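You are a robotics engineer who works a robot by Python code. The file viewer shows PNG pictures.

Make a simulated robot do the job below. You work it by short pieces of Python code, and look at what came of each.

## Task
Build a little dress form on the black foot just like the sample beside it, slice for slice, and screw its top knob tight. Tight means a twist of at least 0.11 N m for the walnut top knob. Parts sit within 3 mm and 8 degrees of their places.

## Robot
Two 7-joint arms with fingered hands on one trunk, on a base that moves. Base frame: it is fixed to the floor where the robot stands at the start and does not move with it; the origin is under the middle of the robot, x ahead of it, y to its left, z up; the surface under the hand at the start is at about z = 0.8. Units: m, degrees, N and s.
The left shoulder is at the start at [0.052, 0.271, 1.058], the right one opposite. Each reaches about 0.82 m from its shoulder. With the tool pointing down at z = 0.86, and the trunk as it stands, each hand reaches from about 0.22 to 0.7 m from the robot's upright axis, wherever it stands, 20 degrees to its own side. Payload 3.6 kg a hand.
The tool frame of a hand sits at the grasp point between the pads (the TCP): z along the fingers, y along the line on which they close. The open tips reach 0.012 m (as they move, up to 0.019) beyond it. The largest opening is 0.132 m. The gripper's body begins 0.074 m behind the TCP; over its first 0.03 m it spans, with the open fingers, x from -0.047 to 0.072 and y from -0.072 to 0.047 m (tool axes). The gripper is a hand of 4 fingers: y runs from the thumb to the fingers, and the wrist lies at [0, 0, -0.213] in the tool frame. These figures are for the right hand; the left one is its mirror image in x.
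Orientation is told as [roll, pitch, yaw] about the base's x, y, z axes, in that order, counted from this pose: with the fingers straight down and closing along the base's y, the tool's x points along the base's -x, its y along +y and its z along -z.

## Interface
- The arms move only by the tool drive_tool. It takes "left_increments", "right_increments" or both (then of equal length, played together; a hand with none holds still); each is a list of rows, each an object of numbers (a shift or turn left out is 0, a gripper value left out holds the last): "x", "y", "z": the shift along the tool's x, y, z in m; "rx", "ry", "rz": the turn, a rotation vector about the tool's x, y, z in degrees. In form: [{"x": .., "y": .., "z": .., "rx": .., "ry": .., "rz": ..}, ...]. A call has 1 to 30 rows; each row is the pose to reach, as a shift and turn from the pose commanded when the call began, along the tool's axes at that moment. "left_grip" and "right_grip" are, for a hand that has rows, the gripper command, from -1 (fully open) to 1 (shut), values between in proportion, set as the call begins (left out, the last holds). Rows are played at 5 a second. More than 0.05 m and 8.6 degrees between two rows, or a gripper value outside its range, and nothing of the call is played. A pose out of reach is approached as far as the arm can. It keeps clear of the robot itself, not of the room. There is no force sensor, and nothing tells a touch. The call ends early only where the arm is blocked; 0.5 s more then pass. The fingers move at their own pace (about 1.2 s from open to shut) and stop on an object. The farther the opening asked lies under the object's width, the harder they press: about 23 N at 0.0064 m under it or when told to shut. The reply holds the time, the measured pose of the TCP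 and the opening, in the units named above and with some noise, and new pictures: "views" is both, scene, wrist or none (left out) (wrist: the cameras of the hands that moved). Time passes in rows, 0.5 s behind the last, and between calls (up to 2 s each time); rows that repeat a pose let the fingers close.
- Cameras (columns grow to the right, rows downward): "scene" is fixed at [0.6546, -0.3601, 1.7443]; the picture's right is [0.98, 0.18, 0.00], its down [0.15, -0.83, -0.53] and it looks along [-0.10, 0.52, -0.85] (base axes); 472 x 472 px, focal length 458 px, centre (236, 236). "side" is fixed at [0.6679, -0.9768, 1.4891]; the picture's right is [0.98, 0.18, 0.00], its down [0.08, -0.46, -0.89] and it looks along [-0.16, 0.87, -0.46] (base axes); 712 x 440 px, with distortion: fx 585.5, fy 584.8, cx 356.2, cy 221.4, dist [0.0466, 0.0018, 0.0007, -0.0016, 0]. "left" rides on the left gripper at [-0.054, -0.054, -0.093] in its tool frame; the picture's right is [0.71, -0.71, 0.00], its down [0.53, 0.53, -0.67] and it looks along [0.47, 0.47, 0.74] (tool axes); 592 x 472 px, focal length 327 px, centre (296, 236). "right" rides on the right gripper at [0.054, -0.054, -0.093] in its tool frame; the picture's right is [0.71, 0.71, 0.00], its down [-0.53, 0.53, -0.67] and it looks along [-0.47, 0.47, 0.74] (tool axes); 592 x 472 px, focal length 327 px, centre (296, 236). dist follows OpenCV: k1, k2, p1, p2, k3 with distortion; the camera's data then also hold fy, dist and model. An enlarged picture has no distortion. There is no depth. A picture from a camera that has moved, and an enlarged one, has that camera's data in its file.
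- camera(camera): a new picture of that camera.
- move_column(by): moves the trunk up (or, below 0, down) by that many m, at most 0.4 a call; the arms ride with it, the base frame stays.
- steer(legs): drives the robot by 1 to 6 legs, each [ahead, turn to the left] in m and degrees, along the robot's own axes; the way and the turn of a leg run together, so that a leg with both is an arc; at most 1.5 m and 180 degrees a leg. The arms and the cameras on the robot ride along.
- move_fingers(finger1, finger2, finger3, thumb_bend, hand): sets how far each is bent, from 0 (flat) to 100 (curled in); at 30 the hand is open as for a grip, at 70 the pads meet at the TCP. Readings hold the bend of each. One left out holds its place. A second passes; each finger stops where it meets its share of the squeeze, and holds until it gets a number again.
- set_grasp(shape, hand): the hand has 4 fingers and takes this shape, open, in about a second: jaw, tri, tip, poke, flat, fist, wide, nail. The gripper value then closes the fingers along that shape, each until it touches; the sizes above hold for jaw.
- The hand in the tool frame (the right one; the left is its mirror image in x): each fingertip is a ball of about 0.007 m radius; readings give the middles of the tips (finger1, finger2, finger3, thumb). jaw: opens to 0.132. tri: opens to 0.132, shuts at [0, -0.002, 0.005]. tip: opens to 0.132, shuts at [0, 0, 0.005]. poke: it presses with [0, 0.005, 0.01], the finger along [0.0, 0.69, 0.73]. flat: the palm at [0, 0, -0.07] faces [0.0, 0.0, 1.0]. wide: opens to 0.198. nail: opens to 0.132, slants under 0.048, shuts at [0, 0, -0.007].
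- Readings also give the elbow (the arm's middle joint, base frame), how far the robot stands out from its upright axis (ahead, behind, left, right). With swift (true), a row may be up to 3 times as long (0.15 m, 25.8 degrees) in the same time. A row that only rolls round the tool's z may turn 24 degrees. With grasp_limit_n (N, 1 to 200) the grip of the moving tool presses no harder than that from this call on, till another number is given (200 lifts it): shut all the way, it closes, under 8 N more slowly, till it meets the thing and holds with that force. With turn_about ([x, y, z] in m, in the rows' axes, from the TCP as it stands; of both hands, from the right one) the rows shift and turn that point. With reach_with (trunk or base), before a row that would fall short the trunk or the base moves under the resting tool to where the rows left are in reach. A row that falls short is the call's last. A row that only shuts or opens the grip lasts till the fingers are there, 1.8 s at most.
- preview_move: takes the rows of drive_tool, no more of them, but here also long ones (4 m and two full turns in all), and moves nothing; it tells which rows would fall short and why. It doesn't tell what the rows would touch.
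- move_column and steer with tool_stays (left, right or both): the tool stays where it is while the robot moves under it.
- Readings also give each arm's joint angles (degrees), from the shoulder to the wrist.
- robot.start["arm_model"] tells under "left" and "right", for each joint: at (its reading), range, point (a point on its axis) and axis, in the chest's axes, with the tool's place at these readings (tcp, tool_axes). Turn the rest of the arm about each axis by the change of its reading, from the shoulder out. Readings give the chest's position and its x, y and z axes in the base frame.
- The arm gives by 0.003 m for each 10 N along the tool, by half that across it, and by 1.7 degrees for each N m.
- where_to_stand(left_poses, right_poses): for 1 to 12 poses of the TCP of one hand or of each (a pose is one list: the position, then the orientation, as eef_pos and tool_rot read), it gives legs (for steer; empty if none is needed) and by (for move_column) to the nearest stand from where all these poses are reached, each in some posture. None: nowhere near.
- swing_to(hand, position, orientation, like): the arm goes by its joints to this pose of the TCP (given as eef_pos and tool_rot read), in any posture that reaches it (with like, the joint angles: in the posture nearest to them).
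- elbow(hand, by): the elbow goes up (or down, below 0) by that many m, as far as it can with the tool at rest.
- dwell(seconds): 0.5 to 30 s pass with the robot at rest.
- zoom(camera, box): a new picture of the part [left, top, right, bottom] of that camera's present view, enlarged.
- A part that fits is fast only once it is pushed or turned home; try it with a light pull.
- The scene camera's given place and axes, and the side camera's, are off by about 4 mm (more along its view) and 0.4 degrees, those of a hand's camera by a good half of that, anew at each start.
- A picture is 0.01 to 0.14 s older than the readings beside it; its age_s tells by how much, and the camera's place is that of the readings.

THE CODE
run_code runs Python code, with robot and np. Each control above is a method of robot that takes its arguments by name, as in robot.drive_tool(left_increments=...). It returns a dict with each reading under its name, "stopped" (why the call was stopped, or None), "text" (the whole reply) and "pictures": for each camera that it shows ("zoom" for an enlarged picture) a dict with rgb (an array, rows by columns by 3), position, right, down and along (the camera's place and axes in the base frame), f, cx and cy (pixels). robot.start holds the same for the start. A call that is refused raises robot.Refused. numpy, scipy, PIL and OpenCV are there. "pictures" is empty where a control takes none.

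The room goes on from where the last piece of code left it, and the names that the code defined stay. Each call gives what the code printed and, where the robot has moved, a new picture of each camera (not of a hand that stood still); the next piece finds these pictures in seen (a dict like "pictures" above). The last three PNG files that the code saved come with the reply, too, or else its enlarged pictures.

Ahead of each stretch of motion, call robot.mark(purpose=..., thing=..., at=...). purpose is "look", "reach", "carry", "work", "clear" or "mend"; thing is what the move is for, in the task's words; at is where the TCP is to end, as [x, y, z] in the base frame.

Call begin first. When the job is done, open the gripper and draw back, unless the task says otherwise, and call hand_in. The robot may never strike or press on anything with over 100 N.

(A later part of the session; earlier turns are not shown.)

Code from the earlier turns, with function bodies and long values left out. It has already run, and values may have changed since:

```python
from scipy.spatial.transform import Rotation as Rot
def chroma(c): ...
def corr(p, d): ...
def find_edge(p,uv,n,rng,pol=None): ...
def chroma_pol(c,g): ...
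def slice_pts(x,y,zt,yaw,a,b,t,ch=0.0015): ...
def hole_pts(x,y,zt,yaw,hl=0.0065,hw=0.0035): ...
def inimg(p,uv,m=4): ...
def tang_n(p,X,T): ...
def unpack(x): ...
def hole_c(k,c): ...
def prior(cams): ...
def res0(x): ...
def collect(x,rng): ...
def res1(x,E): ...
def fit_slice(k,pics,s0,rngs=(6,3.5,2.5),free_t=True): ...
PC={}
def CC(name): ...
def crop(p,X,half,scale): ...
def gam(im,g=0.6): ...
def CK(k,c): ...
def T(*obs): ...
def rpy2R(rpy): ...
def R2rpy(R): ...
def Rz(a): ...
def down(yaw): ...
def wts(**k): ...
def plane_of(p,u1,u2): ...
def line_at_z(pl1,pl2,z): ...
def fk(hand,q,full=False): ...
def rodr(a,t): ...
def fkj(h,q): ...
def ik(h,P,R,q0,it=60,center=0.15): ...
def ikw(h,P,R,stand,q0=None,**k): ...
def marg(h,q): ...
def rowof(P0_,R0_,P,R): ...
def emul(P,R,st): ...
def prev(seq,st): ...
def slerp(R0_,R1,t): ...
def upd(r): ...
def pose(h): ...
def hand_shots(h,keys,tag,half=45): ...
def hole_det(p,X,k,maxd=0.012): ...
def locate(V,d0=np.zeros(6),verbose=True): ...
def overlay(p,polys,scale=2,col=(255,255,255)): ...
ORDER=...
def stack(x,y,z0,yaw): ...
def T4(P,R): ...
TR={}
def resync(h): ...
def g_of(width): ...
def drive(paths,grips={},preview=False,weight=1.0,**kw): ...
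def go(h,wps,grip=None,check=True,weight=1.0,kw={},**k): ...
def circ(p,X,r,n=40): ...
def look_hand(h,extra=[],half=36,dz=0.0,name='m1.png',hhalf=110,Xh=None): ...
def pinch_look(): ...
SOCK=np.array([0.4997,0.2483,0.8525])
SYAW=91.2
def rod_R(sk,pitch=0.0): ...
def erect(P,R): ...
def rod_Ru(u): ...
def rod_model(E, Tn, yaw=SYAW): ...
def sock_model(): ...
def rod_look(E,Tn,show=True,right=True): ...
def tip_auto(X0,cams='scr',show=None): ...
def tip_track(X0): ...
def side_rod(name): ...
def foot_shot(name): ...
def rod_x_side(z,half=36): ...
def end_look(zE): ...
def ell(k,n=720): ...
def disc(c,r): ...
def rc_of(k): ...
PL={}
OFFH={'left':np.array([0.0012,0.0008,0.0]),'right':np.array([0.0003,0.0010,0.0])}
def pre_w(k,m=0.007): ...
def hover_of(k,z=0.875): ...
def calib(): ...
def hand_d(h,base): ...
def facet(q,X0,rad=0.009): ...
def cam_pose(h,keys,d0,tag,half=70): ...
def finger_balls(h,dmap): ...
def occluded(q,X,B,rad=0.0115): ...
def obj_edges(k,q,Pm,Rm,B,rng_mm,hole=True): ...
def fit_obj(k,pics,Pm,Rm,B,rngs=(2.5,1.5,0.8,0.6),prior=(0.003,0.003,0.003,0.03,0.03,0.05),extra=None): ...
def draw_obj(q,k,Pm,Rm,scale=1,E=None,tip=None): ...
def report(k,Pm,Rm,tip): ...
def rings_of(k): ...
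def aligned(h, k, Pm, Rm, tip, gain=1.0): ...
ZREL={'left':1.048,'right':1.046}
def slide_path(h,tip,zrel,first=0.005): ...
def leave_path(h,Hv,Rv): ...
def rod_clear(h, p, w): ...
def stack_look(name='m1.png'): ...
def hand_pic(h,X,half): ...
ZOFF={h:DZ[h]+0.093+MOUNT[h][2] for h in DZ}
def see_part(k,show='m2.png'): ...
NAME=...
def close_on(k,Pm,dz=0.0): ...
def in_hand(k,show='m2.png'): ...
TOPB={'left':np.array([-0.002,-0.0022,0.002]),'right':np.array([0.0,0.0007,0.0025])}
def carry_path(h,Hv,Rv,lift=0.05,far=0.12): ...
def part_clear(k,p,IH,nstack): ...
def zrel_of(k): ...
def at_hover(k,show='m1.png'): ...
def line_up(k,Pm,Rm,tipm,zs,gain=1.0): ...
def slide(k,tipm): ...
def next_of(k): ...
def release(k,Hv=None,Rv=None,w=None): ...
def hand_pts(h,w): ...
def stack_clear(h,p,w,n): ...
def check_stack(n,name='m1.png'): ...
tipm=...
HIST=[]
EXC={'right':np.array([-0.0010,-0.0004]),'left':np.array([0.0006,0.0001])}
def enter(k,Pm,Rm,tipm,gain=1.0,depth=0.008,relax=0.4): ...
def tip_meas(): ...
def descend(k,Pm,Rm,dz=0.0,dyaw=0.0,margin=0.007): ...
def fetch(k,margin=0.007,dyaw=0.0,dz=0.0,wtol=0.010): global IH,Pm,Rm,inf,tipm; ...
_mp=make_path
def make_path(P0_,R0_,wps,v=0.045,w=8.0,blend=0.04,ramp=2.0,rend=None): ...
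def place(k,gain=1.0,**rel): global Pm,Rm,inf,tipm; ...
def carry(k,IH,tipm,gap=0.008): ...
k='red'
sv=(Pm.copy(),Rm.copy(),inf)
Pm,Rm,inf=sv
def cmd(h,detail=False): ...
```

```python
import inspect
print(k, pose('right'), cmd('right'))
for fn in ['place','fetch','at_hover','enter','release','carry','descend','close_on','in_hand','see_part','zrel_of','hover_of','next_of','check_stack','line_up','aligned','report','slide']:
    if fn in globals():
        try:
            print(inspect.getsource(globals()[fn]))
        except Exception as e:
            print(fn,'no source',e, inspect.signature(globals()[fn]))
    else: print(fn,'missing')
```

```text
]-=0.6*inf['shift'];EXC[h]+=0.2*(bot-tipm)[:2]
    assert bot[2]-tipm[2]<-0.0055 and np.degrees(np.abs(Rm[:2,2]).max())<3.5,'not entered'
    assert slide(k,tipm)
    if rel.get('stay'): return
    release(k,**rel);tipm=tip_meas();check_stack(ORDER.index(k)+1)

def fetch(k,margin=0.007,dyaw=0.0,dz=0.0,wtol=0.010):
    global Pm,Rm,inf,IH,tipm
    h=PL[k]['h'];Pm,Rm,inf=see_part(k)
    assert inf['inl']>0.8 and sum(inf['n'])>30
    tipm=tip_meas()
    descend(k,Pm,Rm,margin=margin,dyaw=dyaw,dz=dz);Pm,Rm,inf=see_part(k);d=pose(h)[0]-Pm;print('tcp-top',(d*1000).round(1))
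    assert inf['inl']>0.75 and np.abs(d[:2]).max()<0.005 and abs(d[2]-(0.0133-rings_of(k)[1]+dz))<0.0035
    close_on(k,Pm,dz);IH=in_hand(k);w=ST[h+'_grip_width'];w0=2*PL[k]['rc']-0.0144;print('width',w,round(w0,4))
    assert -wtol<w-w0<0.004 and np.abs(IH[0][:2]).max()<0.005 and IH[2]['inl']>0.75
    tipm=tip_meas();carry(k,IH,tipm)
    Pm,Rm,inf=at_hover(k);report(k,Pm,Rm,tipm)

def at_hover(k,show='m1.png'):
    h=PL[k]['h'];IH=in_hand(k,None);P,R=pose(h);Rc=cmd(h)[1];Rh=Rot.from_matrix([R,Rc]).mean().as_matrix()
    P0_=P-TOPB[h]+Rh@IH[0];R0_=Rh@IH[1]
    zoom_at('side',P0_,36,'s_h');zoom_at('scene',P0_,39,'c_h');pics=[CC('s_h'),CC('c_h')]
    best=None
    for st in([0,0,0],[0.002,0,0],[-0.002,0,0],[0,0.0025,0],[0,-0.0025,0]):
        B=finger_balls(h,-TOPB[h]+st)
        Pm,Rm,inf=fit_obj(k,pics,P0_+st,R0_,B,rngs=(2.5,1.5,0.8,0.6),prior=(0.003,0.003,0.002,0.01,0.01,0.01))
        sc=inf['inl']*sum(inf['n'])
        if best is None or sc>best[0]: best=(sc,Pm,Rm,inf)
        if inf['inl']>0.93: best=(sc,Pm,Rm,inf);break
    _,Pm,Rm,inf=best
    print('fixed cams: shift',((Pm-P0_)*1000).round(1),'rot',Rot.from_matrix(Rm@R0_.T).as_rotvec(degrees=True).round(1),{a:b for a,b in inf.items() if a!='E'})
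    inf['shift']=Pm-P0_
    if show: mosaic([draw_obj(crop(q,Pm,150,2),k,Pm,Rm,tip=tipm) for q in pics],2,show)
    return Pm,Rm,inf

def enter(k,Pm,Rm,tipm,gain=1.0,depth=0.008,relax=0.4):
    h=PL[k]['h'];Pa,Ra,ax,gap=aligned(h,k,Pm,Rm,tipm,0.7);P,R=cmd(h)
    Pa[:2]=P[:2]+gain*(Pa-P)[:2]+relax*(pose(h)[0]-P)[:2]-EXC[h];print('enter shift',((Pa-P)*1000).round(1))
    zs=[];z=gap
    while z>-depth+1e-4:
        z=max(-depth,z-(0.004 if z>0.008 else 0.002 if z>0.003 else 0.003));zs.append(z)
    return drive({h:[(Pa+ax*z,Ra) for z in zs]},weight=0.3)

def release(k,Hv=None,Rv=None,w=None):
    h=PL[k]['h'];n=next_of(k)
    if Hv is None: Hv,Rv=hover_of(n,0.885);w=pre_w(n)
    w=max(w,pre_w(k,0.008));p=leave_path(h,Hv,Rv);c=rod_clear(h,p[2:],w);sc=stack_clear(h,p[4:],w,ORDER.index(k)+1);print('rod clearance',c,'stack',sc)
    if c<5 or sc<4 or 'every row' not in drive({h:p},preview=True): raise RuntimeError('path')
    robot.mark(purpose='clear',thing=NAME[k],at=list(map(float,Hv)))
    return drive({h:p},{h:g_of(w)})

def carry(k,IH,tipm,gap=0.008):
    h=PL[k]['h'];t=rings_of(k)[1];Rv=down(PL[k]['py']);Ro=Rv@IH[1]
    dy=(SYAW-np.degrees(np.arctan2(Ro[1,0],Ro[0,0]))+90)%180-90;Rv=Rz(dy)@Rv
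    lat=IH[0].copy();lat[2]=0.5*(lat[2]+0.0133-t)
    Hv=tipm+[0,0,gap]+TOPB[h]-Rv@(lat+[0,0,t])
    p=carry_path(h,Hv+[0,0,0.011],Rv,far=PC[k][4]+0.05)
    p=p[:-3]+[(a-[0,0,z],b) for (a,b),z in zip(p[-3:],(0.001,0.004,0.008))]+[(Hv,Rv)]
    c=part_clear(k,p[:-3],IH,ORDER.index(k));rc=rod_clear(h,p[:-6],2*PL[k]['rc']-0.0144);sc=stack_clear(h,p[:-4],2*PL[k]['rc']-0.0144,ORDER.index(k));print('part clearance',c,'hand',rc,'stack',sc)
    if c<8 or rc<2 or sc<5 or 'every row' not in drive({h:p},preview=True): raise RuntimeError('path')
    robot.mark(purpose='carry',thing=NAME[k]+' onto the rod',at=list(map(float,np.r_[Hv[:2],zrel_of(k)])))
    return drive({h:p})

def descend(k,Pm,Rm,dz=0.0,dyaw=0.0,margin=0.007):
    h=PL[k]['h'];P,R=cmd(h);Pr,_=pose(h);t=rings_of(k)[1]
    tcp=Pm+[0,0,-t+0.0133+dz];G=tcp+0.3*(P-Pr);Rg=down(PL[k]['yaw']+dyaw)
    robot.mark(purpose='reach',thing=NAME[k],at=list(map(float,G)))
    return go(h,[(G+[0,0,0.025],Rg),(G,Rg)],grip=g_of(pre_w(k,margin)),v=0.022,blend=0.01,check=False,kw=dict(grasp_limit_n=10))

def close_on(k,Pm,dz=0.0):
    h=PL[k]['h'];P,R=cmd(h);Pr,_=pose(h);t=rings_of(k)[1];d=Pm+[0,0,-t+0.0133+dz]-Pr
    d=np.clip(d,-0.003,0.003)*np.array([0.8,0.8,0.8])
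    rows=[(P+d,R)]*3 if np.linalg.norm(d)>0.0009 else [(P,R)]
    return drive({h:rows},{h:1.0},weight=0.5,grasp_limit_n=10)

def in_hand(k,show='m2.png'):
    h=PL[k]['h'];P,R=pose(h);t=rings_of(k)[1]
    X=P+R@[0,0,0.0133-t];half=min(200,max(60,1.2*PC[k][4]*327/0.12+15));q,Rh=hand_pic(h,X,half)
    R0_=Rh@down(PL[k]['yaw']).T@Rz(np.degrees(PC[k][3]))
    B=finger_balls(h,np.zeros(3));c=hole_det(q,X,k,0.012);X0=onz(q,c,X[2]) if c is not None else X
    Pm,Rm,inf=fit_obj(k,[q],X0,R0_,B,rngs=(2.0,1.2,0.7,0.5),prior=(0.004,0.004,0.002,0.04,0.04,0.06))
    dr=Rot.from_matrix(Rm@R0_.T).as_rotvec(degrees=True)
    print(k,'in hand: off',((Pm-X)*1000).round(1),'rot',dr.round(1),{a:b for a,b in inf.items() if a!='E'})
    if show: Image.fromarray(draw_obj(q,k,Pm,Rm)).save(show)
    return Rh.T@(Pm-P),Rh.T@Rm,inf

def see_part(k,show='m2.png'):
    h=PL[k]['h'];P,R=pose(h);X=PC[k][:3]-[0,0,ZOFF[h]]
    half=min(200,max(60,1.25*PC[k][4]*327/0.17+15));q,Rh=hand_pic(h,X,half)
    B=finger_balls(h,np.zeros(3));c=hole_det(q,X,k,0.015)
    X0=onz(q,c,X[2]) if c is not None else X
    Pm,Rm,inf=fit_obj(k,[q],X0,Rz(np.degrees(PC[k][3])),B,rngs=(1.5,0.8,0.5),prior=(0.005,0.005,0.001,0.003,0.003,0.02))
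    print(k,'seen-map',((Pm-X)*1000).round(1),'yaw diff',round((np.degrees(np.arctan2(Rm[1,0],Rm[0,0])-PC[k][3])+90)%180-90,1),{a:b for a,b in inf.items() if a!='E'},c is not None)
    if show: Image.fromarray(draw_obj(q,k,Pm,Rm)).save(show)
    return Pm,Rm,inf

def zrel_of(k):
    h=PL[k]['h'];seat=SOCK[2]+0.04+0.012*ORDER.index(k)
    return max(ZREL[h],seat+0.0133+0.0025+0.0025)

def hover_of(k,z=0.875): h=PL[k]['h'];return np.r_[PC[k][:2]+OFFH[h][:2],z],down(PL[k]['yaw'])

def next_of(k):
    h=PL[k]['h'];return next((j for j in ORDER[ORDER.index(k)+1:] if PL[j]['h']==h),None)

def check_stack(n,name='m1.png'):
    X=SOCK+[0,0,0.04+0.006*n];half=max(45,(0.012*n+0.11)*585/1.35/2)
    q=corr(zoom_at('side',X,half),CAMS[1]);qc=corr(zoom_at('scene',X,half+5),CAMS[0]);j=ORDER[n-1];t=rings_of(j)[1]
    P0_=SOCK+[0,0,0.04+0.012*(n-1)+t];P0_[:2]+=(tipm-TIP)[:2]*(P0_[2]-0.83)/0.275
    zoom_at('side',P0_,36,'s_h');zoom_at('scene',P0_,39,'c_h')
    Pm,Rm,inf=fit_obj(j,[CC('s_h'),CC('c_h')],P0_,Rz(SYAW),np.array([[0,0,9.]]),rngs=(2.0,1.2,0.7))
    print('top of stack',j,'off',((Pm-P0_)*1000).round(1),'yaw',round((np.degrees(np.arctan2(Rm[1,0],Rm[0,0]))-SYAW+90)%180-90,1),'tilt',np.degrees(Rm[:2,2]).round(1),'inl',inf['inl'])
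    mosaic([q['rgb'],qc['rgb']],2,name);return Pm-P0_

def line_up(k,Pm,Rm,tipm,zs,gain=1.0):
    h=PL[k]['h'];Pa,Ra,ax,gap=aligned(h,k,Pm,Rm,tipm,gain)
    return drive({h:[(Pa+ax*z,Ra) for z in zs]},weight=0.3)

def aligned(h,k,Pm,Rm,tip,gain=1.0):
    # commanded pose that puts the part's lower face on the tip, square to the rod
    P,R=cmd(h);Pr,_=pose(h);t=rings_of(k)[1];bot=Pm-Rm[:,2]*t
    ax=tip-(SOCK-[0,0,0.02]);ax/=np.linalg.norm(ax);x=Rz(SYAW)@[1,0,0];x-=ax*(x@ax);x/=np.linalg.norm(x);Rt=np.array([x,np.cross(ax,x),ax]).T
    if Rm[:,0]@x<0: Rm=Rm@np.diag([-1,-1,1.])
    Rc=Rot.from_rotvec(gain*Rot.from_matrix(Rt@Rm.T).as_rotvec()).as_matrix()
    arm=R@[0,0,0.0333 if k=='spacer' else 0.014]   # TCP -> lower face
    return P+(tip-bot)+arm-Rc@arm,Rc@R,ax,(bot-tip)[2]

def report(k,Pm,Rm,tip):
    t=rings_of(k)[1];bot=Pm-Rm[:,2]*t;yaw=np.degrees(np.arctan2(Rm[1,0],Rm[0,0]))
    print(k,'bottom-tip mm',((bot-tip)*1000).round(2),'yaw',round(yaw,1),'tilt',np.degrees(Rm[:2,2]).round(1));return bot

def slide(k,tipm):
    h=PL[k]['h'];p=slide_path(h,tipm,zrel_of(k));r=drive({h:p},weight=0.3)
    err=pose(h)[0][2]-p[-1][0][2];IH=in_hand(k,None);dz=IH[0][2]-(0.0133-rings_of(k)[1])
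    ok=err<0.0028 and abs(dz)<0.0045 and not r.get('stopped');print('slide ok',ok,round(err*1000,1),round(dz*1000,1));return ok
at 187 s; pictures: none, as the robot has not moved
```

```python
print(k, pose('right')[0], cmd('right')[0])
print(ZREL,EXC,TOPB,OFFH,ZOFF)
for j in ORDER[7:]: print(j,PL[j],np.round(PC[j],4))
```

```text
red [0.5024 0.2484 1.1294] [0.5028 0.2483 1.1301]
{'left': 1.048, 'right': 1.046} {'right': array([ 0.0001, -0.    ]), 'left': array([ 0.0001, -0.0001])} {'left': array([-0.0036, -0.0002,  0.0019]), 'right': array([-0.0011,  0.0011,  0.0026])} {'left': array([0.0012, 0.0008, 0.    ]), 'right': array([0.0003, 0.001 , 0.    ])} {'left': np.float64(-0.0020000000000000018), 'right': np.float64(-0.0022000000000000075)}
red {'h': 'right', 'yaw': np.float64(-52.15820070480888), 'py': -43.8, 'rc': np.float64(0.03299999999999895), 'dl': np.float64(8.35820070480888)} [0.6031 0.0331 0.8188 1.4459 0.0325 0.0215 0.0117 0.0063 0.0033 0.0053]
black {'h': 'left', 'yaw': np.float64(61.95037545228908), 'py': 46.2, 'rc': np.float64(0.028999999999998832), 'dl': np.float64(-15.750375452289077)} [ 0.6504  0.5295  0.819   1.8666  0.0262  0.0187  0.0122  0.0062  0.0033 -0.0211]
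purple_S {'h': 'left', 'yaw': np.float64(59.553330862903636), 'py': 136.2, 'rc': np.float64(0.03099999999999889), 'dl': np.float64(76.64666913709635)} [0.5694 0.6534 0.8192 0.254  0.0293 0.0201 0.0118 0.0063 0.0033 0.0009]
blue_S {'h': 'left', 'yaw': np.float64(112.98693496120603), 'py': 46.2, 'rc': np.float64(0.03449999999999899), 'dl': np.float64(-66.78693496120603)} [ 0.6558  0.289   0.8189  2.7574  0.0333  0.0232  0.0119  0.0063  0.0033 -0.0103]
teal_S {'h': 'right', 'yaw': np.float64(36.46648574211409), 'py': -43.8, 'rc': np.float64(0.0382999999999991), 'dl': np.float64(-80.26648574211409)} [ 0.5445 -0.0745  0.8189  2.9927  0.0375  0.0268  0.0117  0.0063  0.0033 -0.0093]
pink_S {'h': 'right', 'yaw': np.float64(-29.298246497826923), 'py': -43.8, 'rc': np.float64(0.038199999999999096), 'dl': np.float64(-14.501753502173074)} [0.6573 0.1676 0.819  1.8448 0.0396 0.0259 0.0118 0.0062 0.0033 0.0086]
white {'h': 'left', 'yaw': np.float64(31.217879433646473), 'py': 46.2, 'rc': np.float64(0.03389999999999897), 'dl': np.float64(14.98212056635353)} [ 0.4613  0.4239  0.819   1.3303  0.0443  0.0197  0.0114  0.0063  0.0033 -0.0063]
yellow_S {'h': 'right', 'yaw': np.float64(33.883497590537814), 'py': -43.8, 'rc': np.float64(0.02749999999999879), 'dl': np.float64(-77.68349759053781)} [ 0.5799  0.1443  0.819   2.9476  0.0286  0.0158  0.0119  0.0063  0.0033 -0.0067]
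neck {'h': 'right', 'yaw': np.float64(-66.14450783110352), 'py': -43.8, 'rc': np.float64(0.019299999999998554), 'dl': np.float64(22.344507831103527)} [ 0.6182 -0.0927  0.8183  1.2018  0.0126  0.0117  0.0118  0.0063  0.0033  0.0001]
brass {'h': 'left', 'yaw': np.float64(24.824837785692182), 'py': 46.2, 'rc': np.float64(0.022699999999998652), 'dl': np.float64(21.37516221430782)} [ 0.521   0.5099  0.8162  1.2187  0.0156  0.0156  0.0091  0.0063  0.0033 -0.    ]
at 187 s; pictures: none, as the robot has not moved
```

```python
robot.mark(purpose='carry',thing=NAME[k]+' onto the rod',at=[float(SOCK[0]),float(SOCK[1]),float(zrel_of(k))])
place(k)
```

```text
enter shift [-4.2 -1.2 -9.1]
right 6 rows -> [0.4988 0.2467 1.1125] err mm [ 0.2 -0.4 -0.6] deg [-0.1  0.1  0.1] w 0.0473 bend [56.0, 55.0, 56.0, 57.0]
red in hand: off [ 1.2  2.  -0.1] rot [-0.2  1.   0.9] {'n': [91], 'inl': 0.82, 'sd': array([0.2 , 0.09, 0.27])}
fixed cams: shift [0.1 0.7 0.5] rot [-0.9 -0.6 -0. ] {'n': [74, 64], 'inl': 0.99, 'sd': array([0.1 , 0.21, 0.13])}
red bottom-tip mm [ 0.43 -0.29 -8.86] yaw 91.4 tilt [0.4 0.2]
right 8 rows -> [0.497  0.2475 1.0457] err mm [-0.6  0.7 -0.3] deg [-0.2  0.2  0.1] w 0.0473 bend [56.0, 55.0, 56.0, 57.0]
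red in hand: off [ 1.5  2.2 -0.2] rot [-0.3 -0.6  1.5] {'n': [83], 'inl': 0.82, 'sd': array([0.21, 0.12, 0.29])}
slide ok True -0.3 0.2
rod clearance 28 stack 119
preview 19 rows: every row is in reach
right 19 rows -> [ 0.5453 -0.0726  0.8849] err mm [ 0.5  0.9 -0.1] deg [ 0.   0.1 -0.1] w 0.0753 bend [47.0, 47.0, 48.0, 47.0]
tip off [0.27 0.89 0.  ] tri [ 0.18  0.97 -0.13] [0.0, 0.0] [('s', 25), ('c', 22)]
top of stack red off [ 1.3 -4.   3.4] yaw -0.8 tilt [0.5 1.4] inl 0.95
at 196 s; pictures: scene, right, side, m2.png, m1.png
```

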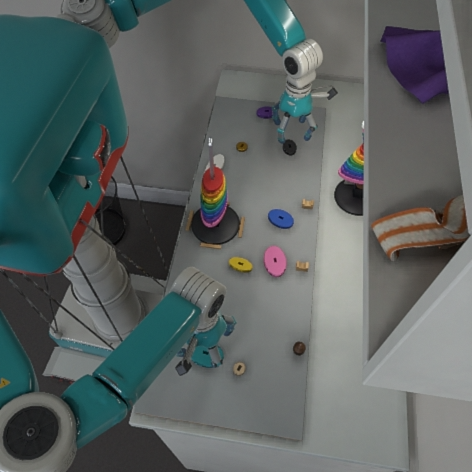

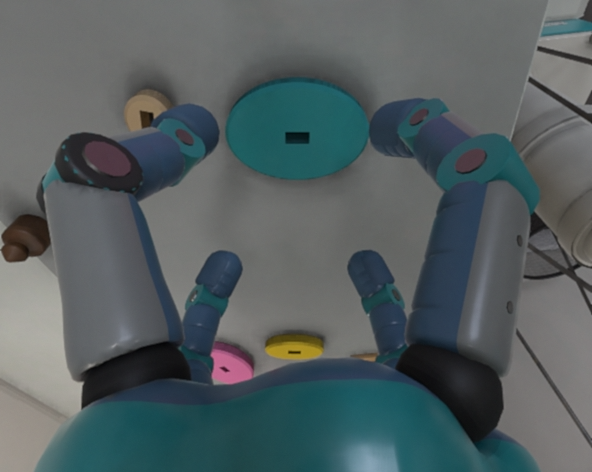

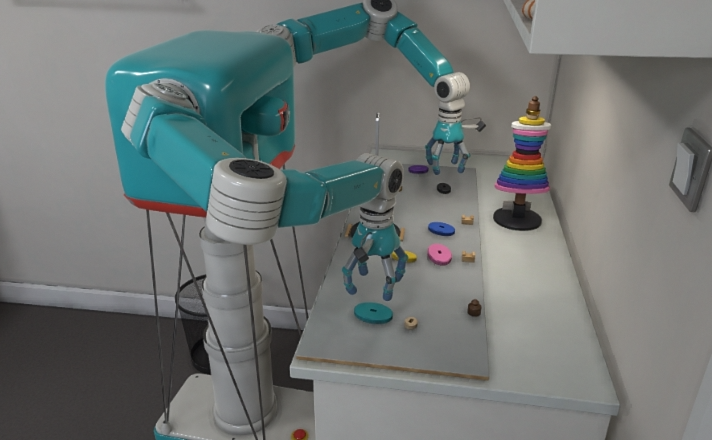

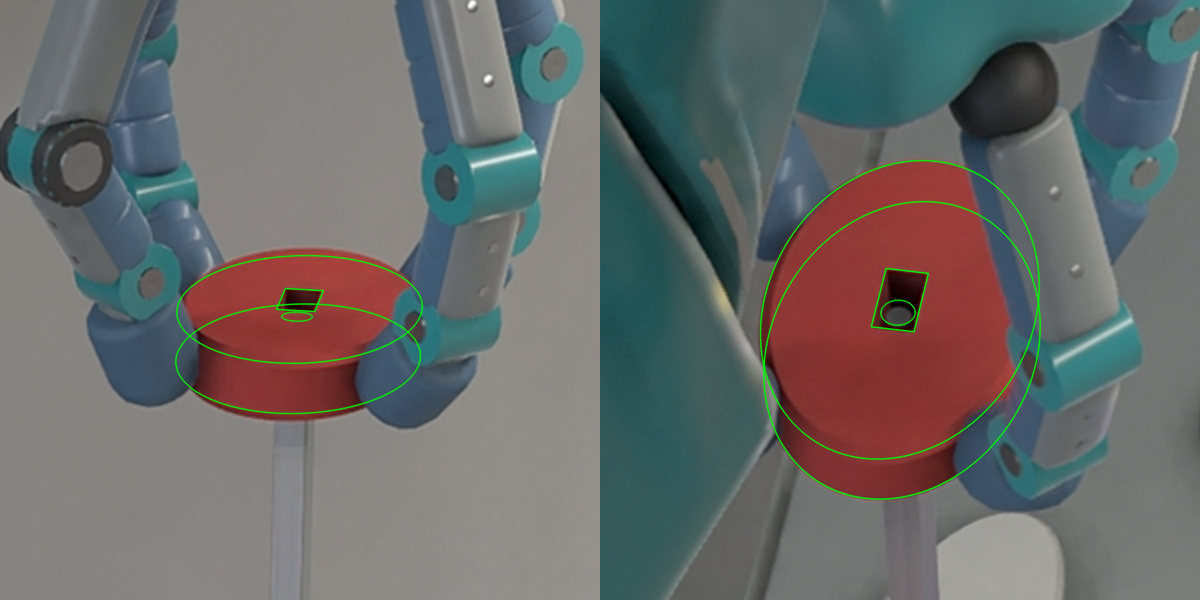

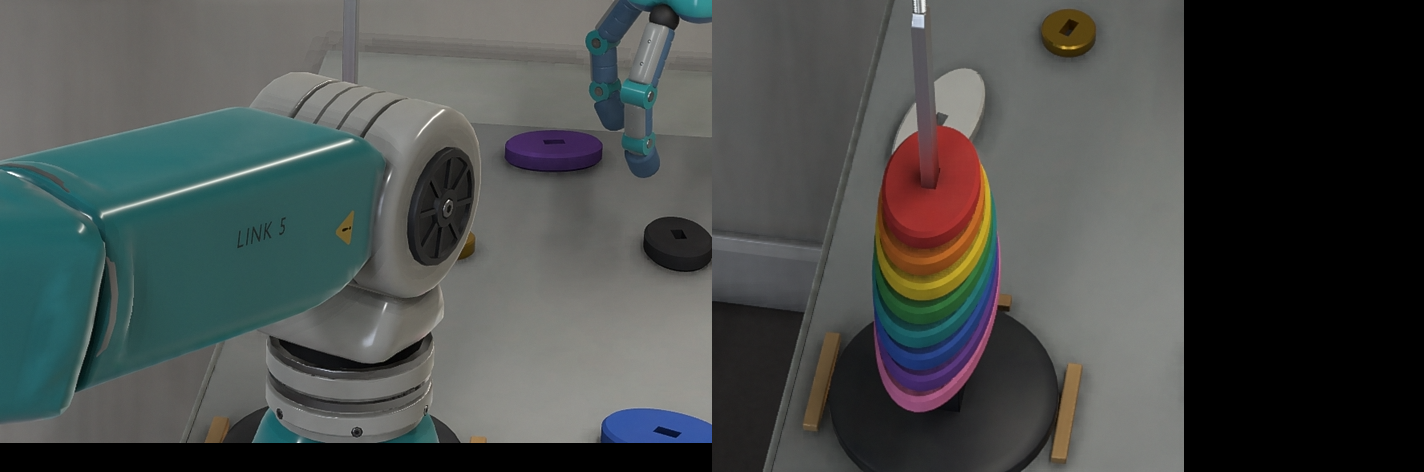

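```python
k='black';fetch(k)
```

```text
black seen-map [-2.6  2.   0.8] yaw diff -0.5 {'n': [116], 'inl': 0.97, 'sd': array([0.15, 0.1 , 0.37])} True
tip off [0.27 0.91 0.  ] tri [ 0.18  0.99 -0.13] [0.0, 0.0] [('s', 25), ('c', 22)]
left 6 rows -> [0.6491 0.5313 0.8234] err mm [ 1.  -0.2  0.3] deg [-0.  -0.2  0.1] w 0.058 bend [53.0, 52.0, 53.0, 52.0]
black seen-map [-1.3  2.   0.7] yaw diff -0.9 {'n': [104], 'inl': 0.89, 'sd': array([0.19, 0.09, 0.24])} True
tcp-top [ 0.  -0.2  1.7]
left 1 rows -> [0.6491 0.5312 0.8236] err mm [ 0.8 -0.2  0.3] deg [-0.1 -0.2  0. ] w 0.0429 bend [59.0, 59.0, 58.0, 57.0]
black in hand: off [-0.9 -1.3 -0.4] rot [ 0.7 -1.6 -0.4] {'n': [85], 'inl': 0.96, 'sd': array([0.26, 0.15, 0.33])}
width 0.0429 0.0436
tip off [0.55 0.87 0.  ] tri [ 0.47  0.94 -0.12] [0.0, 0.0] [('s', 25), ('c', 22)]
part clearance 22 hand 53 stack 104
preview 16 rows: every row is in reach
left 16 rows -> [0.4993 0.2493 1.1321] err mm [ 1.4 -0.7  2.9] deg [-0.1  0.1  0.2] w 0.0422 bend [59.0, 59.0, 58.0, 57.0]
black in hand: off [-1.4 -1.5 -0.7] rot [ 0.2 -1.5 -0.5] {'n': [82], 'inl': 0.95, 'sd': array([0.34, 0.16, 0.43])}
fixed cams: shift [-1.  -0.7 -2.2] rot [-0.1  1.6 -0. ] {'n': [64, 60], 'inl': 0.98, 'sd': array([0.09, 0.2 , 0.12])}
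black bottom-tip mm [ 0.14 -1.85  8.24] yaw 91.2 tilt [ 0.2 -0.1]
at 202 s; pictures: scene, left, side, m2.png, m1.png
```

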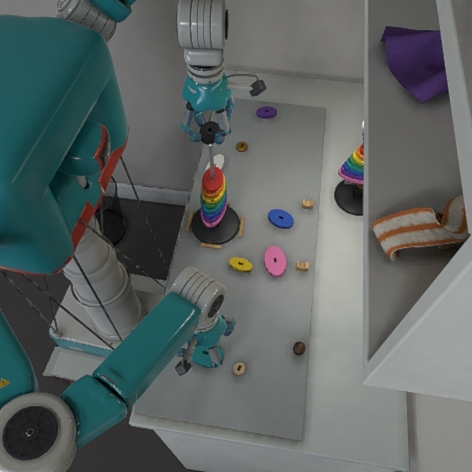

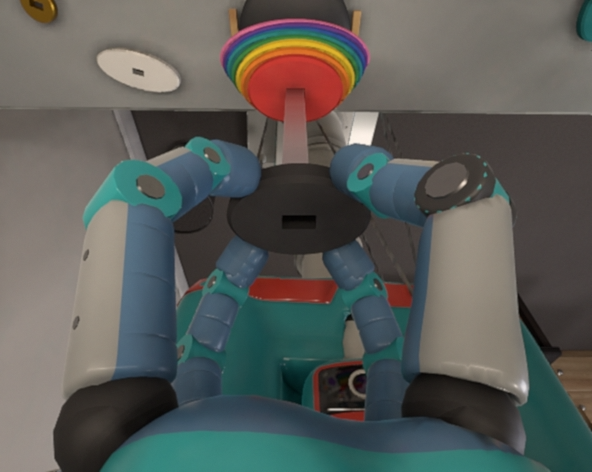

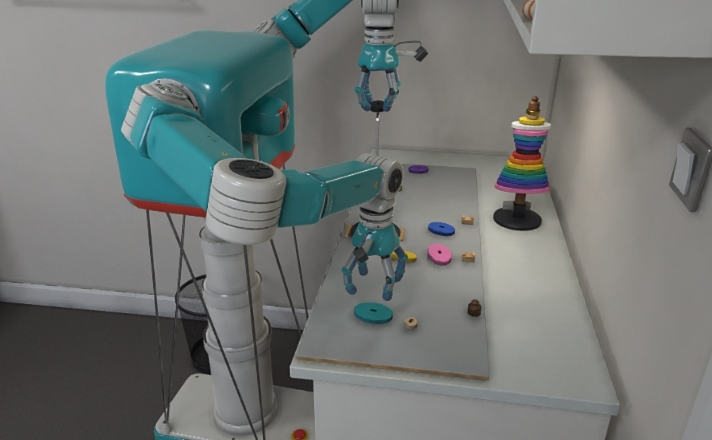

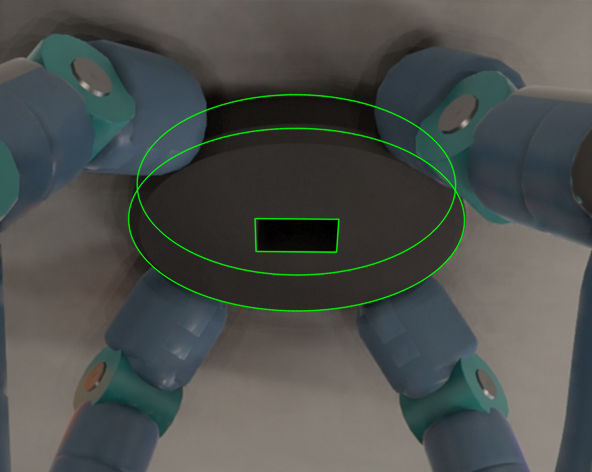

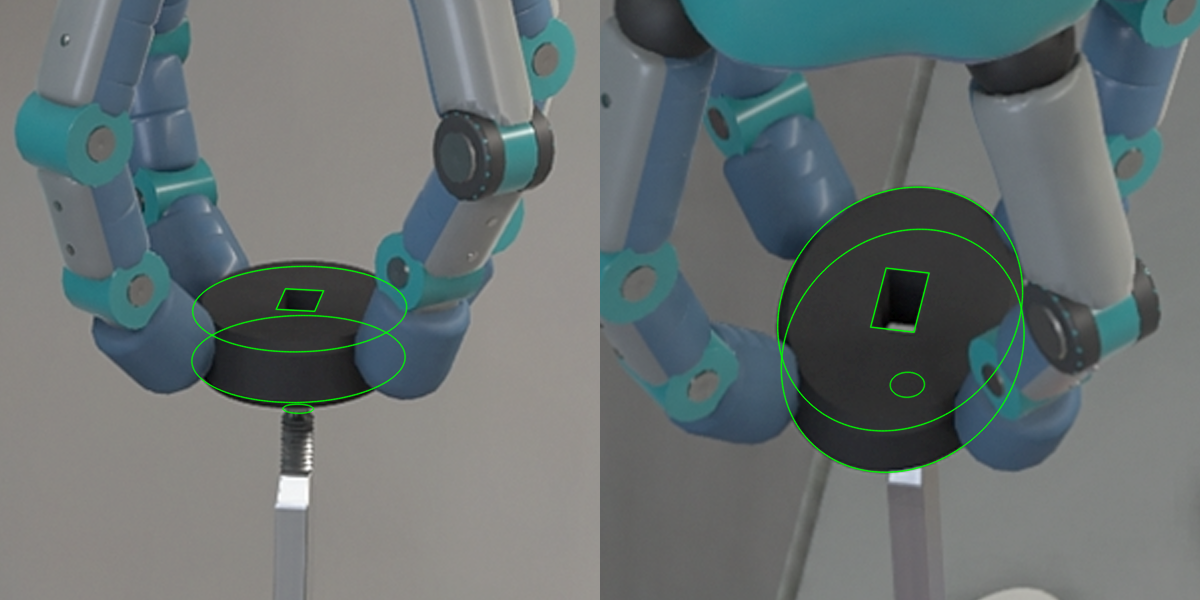

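```python
print(pose('left')[0]-cmd('left')[0])
place(k)
```

```text
[0.0012 0.0002 0.0025]
enter shift [ 0.3  2.1 -8.2]
left 6 rows -> [0.4983 0.251  1.1133] err mm [-0.  -0.2 -0. ] deg [0.1 0.1 0.2] w 0.0418 bend [59.0, 59.0, 58.0, 57.0]
black in hand: off [-1.7 -1.3 -0.3] rot [ 0.7 -1.9 -1. ] {'n': [84], 'inl': 0.98, 'sd': array([0.27, 0.14, 0.39])}
fixed cams: shift [-0.3 -1.2 -1.2] rot [-0.2  2.2  0.1] {'n': [65, 61], 'inl': 0.99, 'sd': array([0.09, 0.19, 0.12])}
black bottom-tip mm [-0.39 -0.36 -9.22] yaw 90.8 tilt [ 0.3 -0.3]
left 8 rows -> [0.4985 0.2481 1.0491] err mm [ 0.7 -2.3  1.1] deg [0.1 0.1 0.1] w 0.0425 bend [59.0, 59.0, 58.0, 57.0]
black in hand: off [-1.5 -1.4 -0.2] rot [ 0.6 -2.7 -0.9] {'n': [76], 'inl': 0.87, 'sd': array([0.26, 0.16, 0.4 ])}
slide ok True 1.1 0.2
rod clearance 20 stack 117
preview 20 rows: every row is in reach
left 20 rows -> [0.5703 0.655  0.8852] err mm [-0.3  0.8  0.2] deg [-0.1  0.1  0.1] w 0.0623 bend [52.0, 51.0, 51.0, 51.0]
tip off [-1.17  0.99  0.  ] tri [-0.99  0.91  0.03] [0.1, 0.1] [('s', 28), ('c', 22)]
top of stack black off [ 0.3 -0.9 -0.6] yaw -1.7 tilt [-0.1 -0. ] inl 0.93
at 211 s; pictures: scene, left, side, m2.png, m1.png
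```

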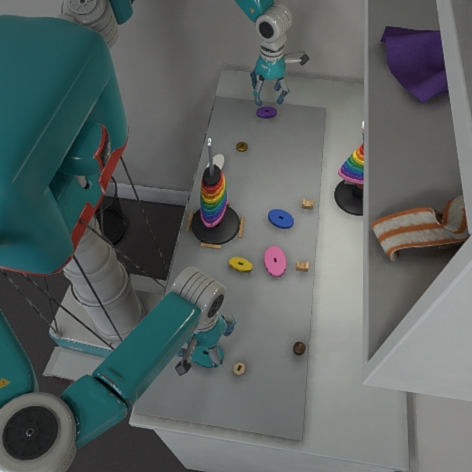

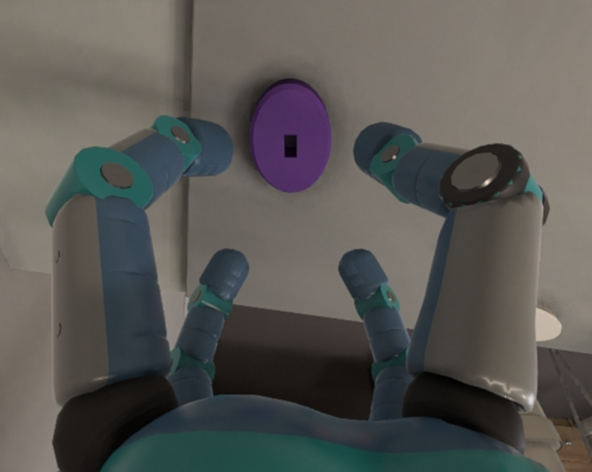

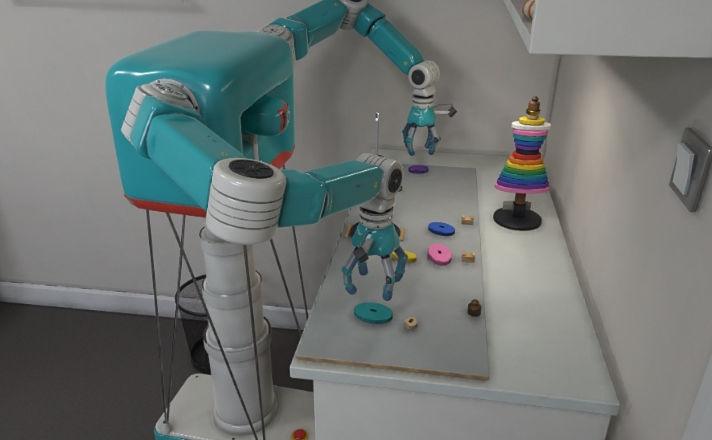

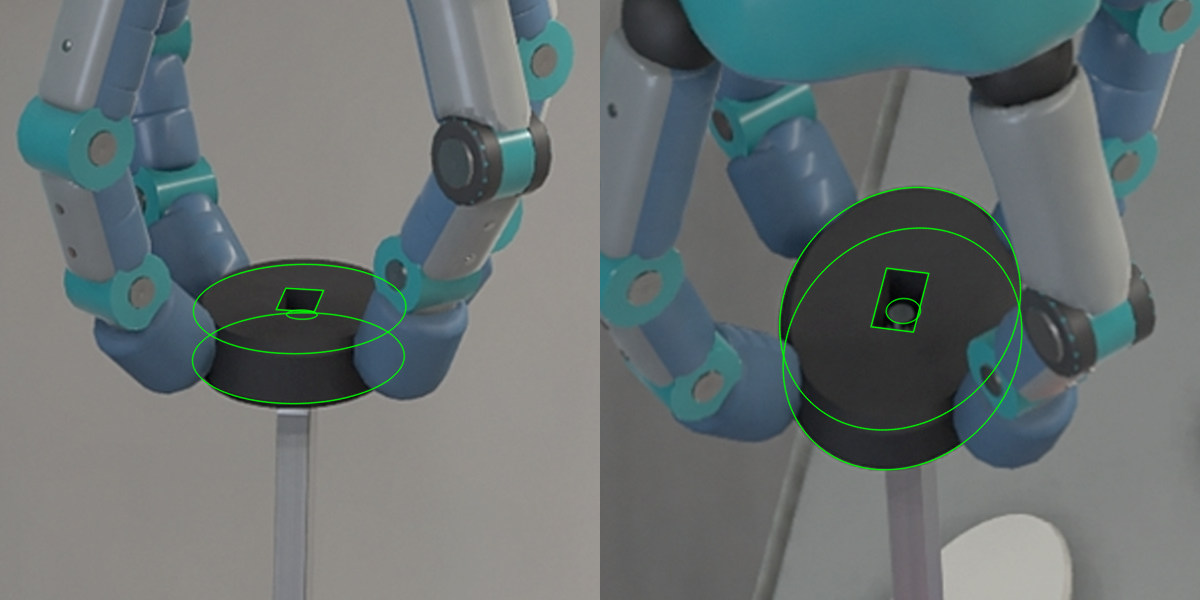

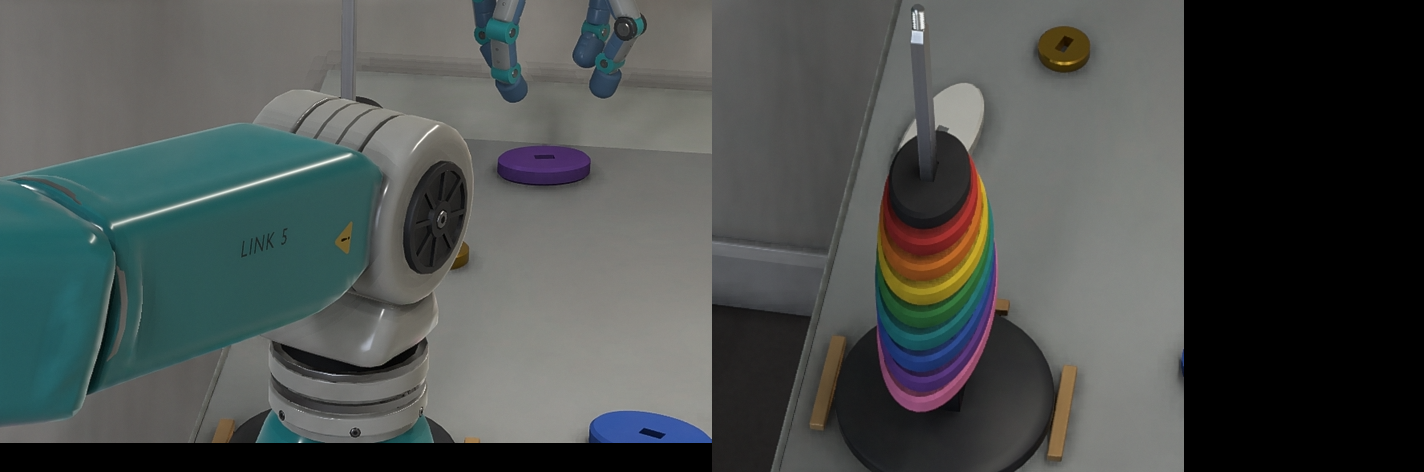

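```python
k='purple_S';fetch(k)
```

```text
purple_S seen-map [-1.2  4.3  4.3] yaw diff 0.3 {'n': [126], 'inl': 0.9, 'sd': array([0.13, 0.06, 0.43])} True
tip off [-1.17  0.99  0.  ] tri [-0.99  0.91  0.03] [0.1, 0.1] [('s', 28), ('c', 22)]
left 6 rows -> [0.5698 0.6579 0.828 ] err mm [1.6 0.2 1.4] deg [-0.1  0.1  0.1] w 0.0623 bend [52.0, 51.0, 51.0, 51.0]
purple_S seen-map [-1.7  4.4  2.2] yaw diff 0.5 {'n': [126], 'inl': 0.91, 'sd': array([0.15, 0.07, 0.3 ])} True
tcp-top [2.  0.1 4.6]
left 3 rows -> [0.5681 0.6562 0.8245] err mm [ 1.2 -1.5 -0. ] deg [-0.1 -0.   0.1] w 0.0463 bend [56.0, 57.0, 56.0, 55.0]
purple_S in hand: off [-0.5  0.7 -0.4] rot [ 0.2 -3.1 -0.8] {'n': [93], 'inl': 0.88, 'sd': array([0.19, 0.12, 0.37])}
width 0.0463 0.0476
tip off [-1.16  1.05  0.  ] tri [-1.04  0.96  0.05] [0.1, 0.1] [('s', 26), ('c', 22)]
part clearance 22 hand 67 stack 120
preview 18 rows: every row is in reach
left 18 rows -> [0.495  0.2495 1.1297] err mm [-0.9 -0.7 -0.2] deg [ 0.1  0.1 -0.1] w 0.0467 bend [57.0, 57.0, 57.0, 55.0]
purple_S in hand: off [-0.  -0.1 -0.3] rot [ 2.3 -0.1 -0.9] {'n': [89], 'inl': 0.92, 'sd': array([0.1 , 0.19, 0.29])}
fixed cams: shift [-2.2  2.1 -1.6] rot [-3.4  0.7 -0.1] {'n': [66, 65], 'inl': 0.98, 'sd': array([0.09, 0.2 , 0.13])}
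purple_S bottom-tip mm [-2.47  1.42  6.08] yaw 90.9 tilt [0.6 1. ]
at 218 s; pictures: scene, left, side, m2.png, m1.png
```

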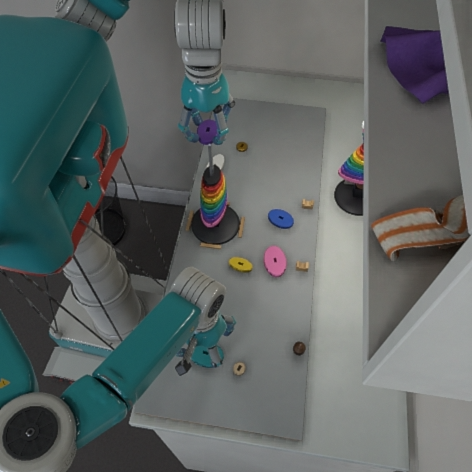

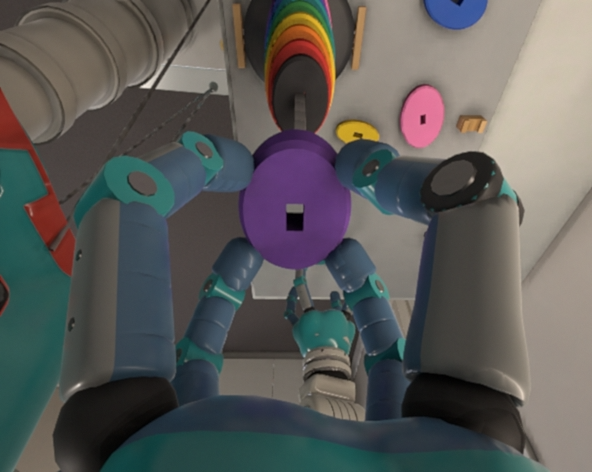

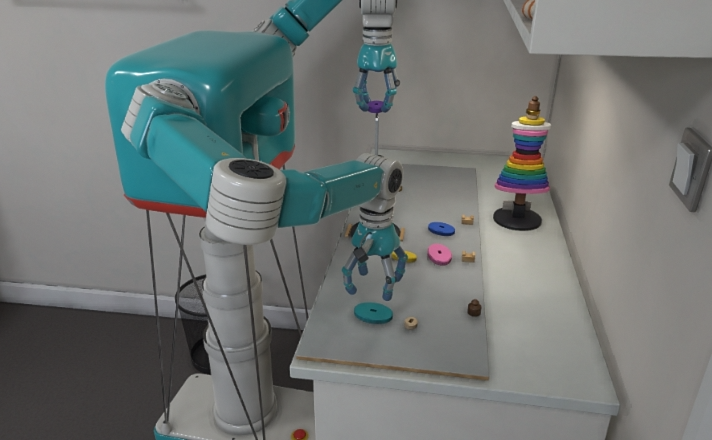

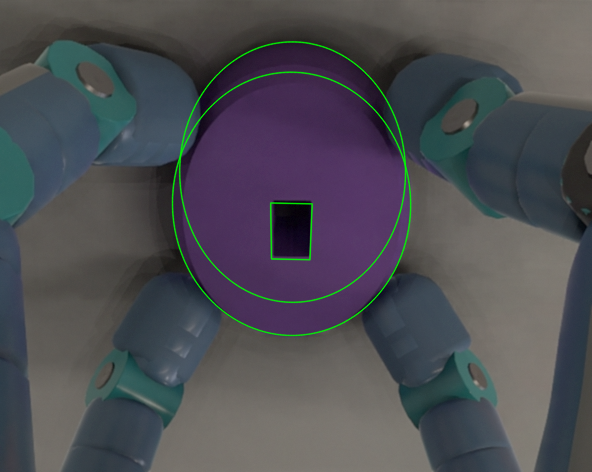

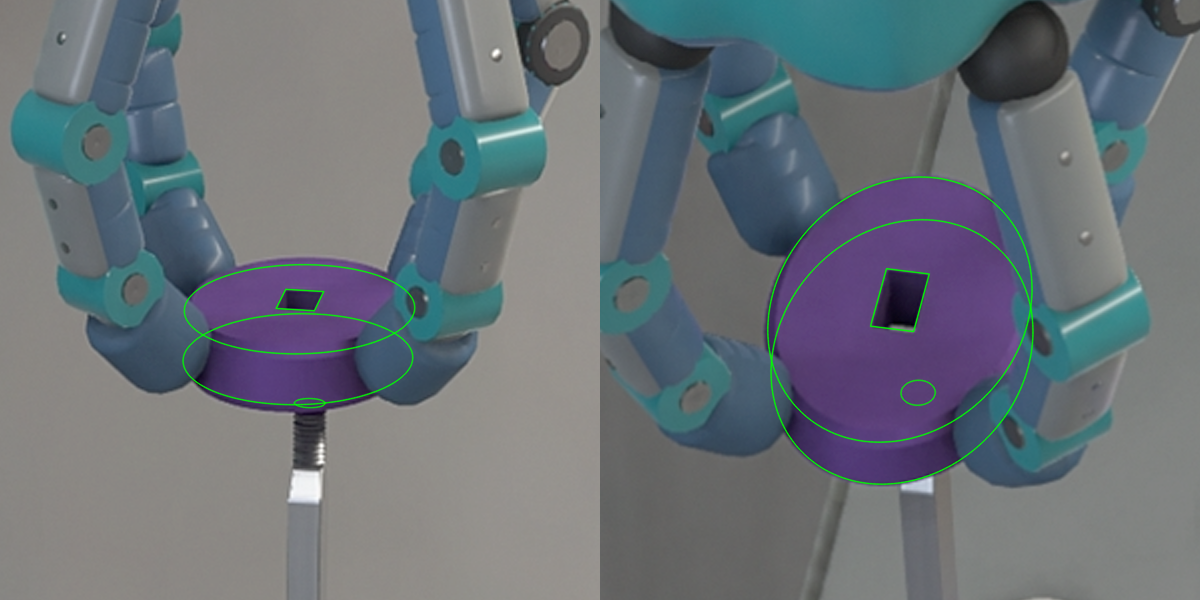

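```python
place(k)
```

```text
enter shift [ 2.1 -1.4 -6.1]
left 6 rows -> [0.4967 0.2482 1.115 ] err mm [-1.  -0.  -0.8] deg [ 0.2 -0.2 -0.3] w 0.0463 bend [57.0, 57.0, 57.0, 55.0]
purple_S in hand: off [-0.5 -0.3 -0.8] rot [ 1.3 -0.1 -0.7] {'n': [88], 'inl': 0.98, 'sd': array([0.11, 0.2 , 0.36])}
fixed cams: shift [-0.9  2.2 -1.1] rot [-2.1  0.6 -0.1] {'n': [69, 63], 'inl': 1.0, 'sd': array([0.09, 0.2 , 0.13])}
purple_S bottom-tip mm [ 0.25  0.23 -8.63] yaw 91.2 tilt [-0.2  0.2]
left 8 rows -> [0.4997 0.2459 1.0473] err mm [ 1.  -1.3 -0.7] deg [ 0.2 -0.2 -0.3] w 0.0463 bend [57.0, 57.0, 57.0, 55.0]
purple_S in hand: off [-0.3 -0.1 -0.5] rot [ 1.3 -1.3 -1.2] {'n': [82], 'inl': 0.9, 'sd': array([0.15, 0.17, 0.31])}
slide ok True -0.7 0.5
rod clearance 23 stack 60
preview 16 rows: every row is in reach
left 16 rows -> [0.6561 0.2903 0.8846] err mm [-0.9  0.5 -0.4] deg [-0.3 -0.1 -0.1] w 0.0683 bend [49.0, 49.0, 49.0, 49.0]
tip off [1.16 1.01 0.  ] tri [ 1.03  1.04 -0.09] [0.0, 0.0] [('s', 23), ('c', 23)]
top of stack purple_S off [ 0.2 -1.4 -1. ] yaw 0.3 tilt [ 1.  -1.1] inl 0.88
at 226 s; pictures: scene, left, side, m2.png, m1.png
```

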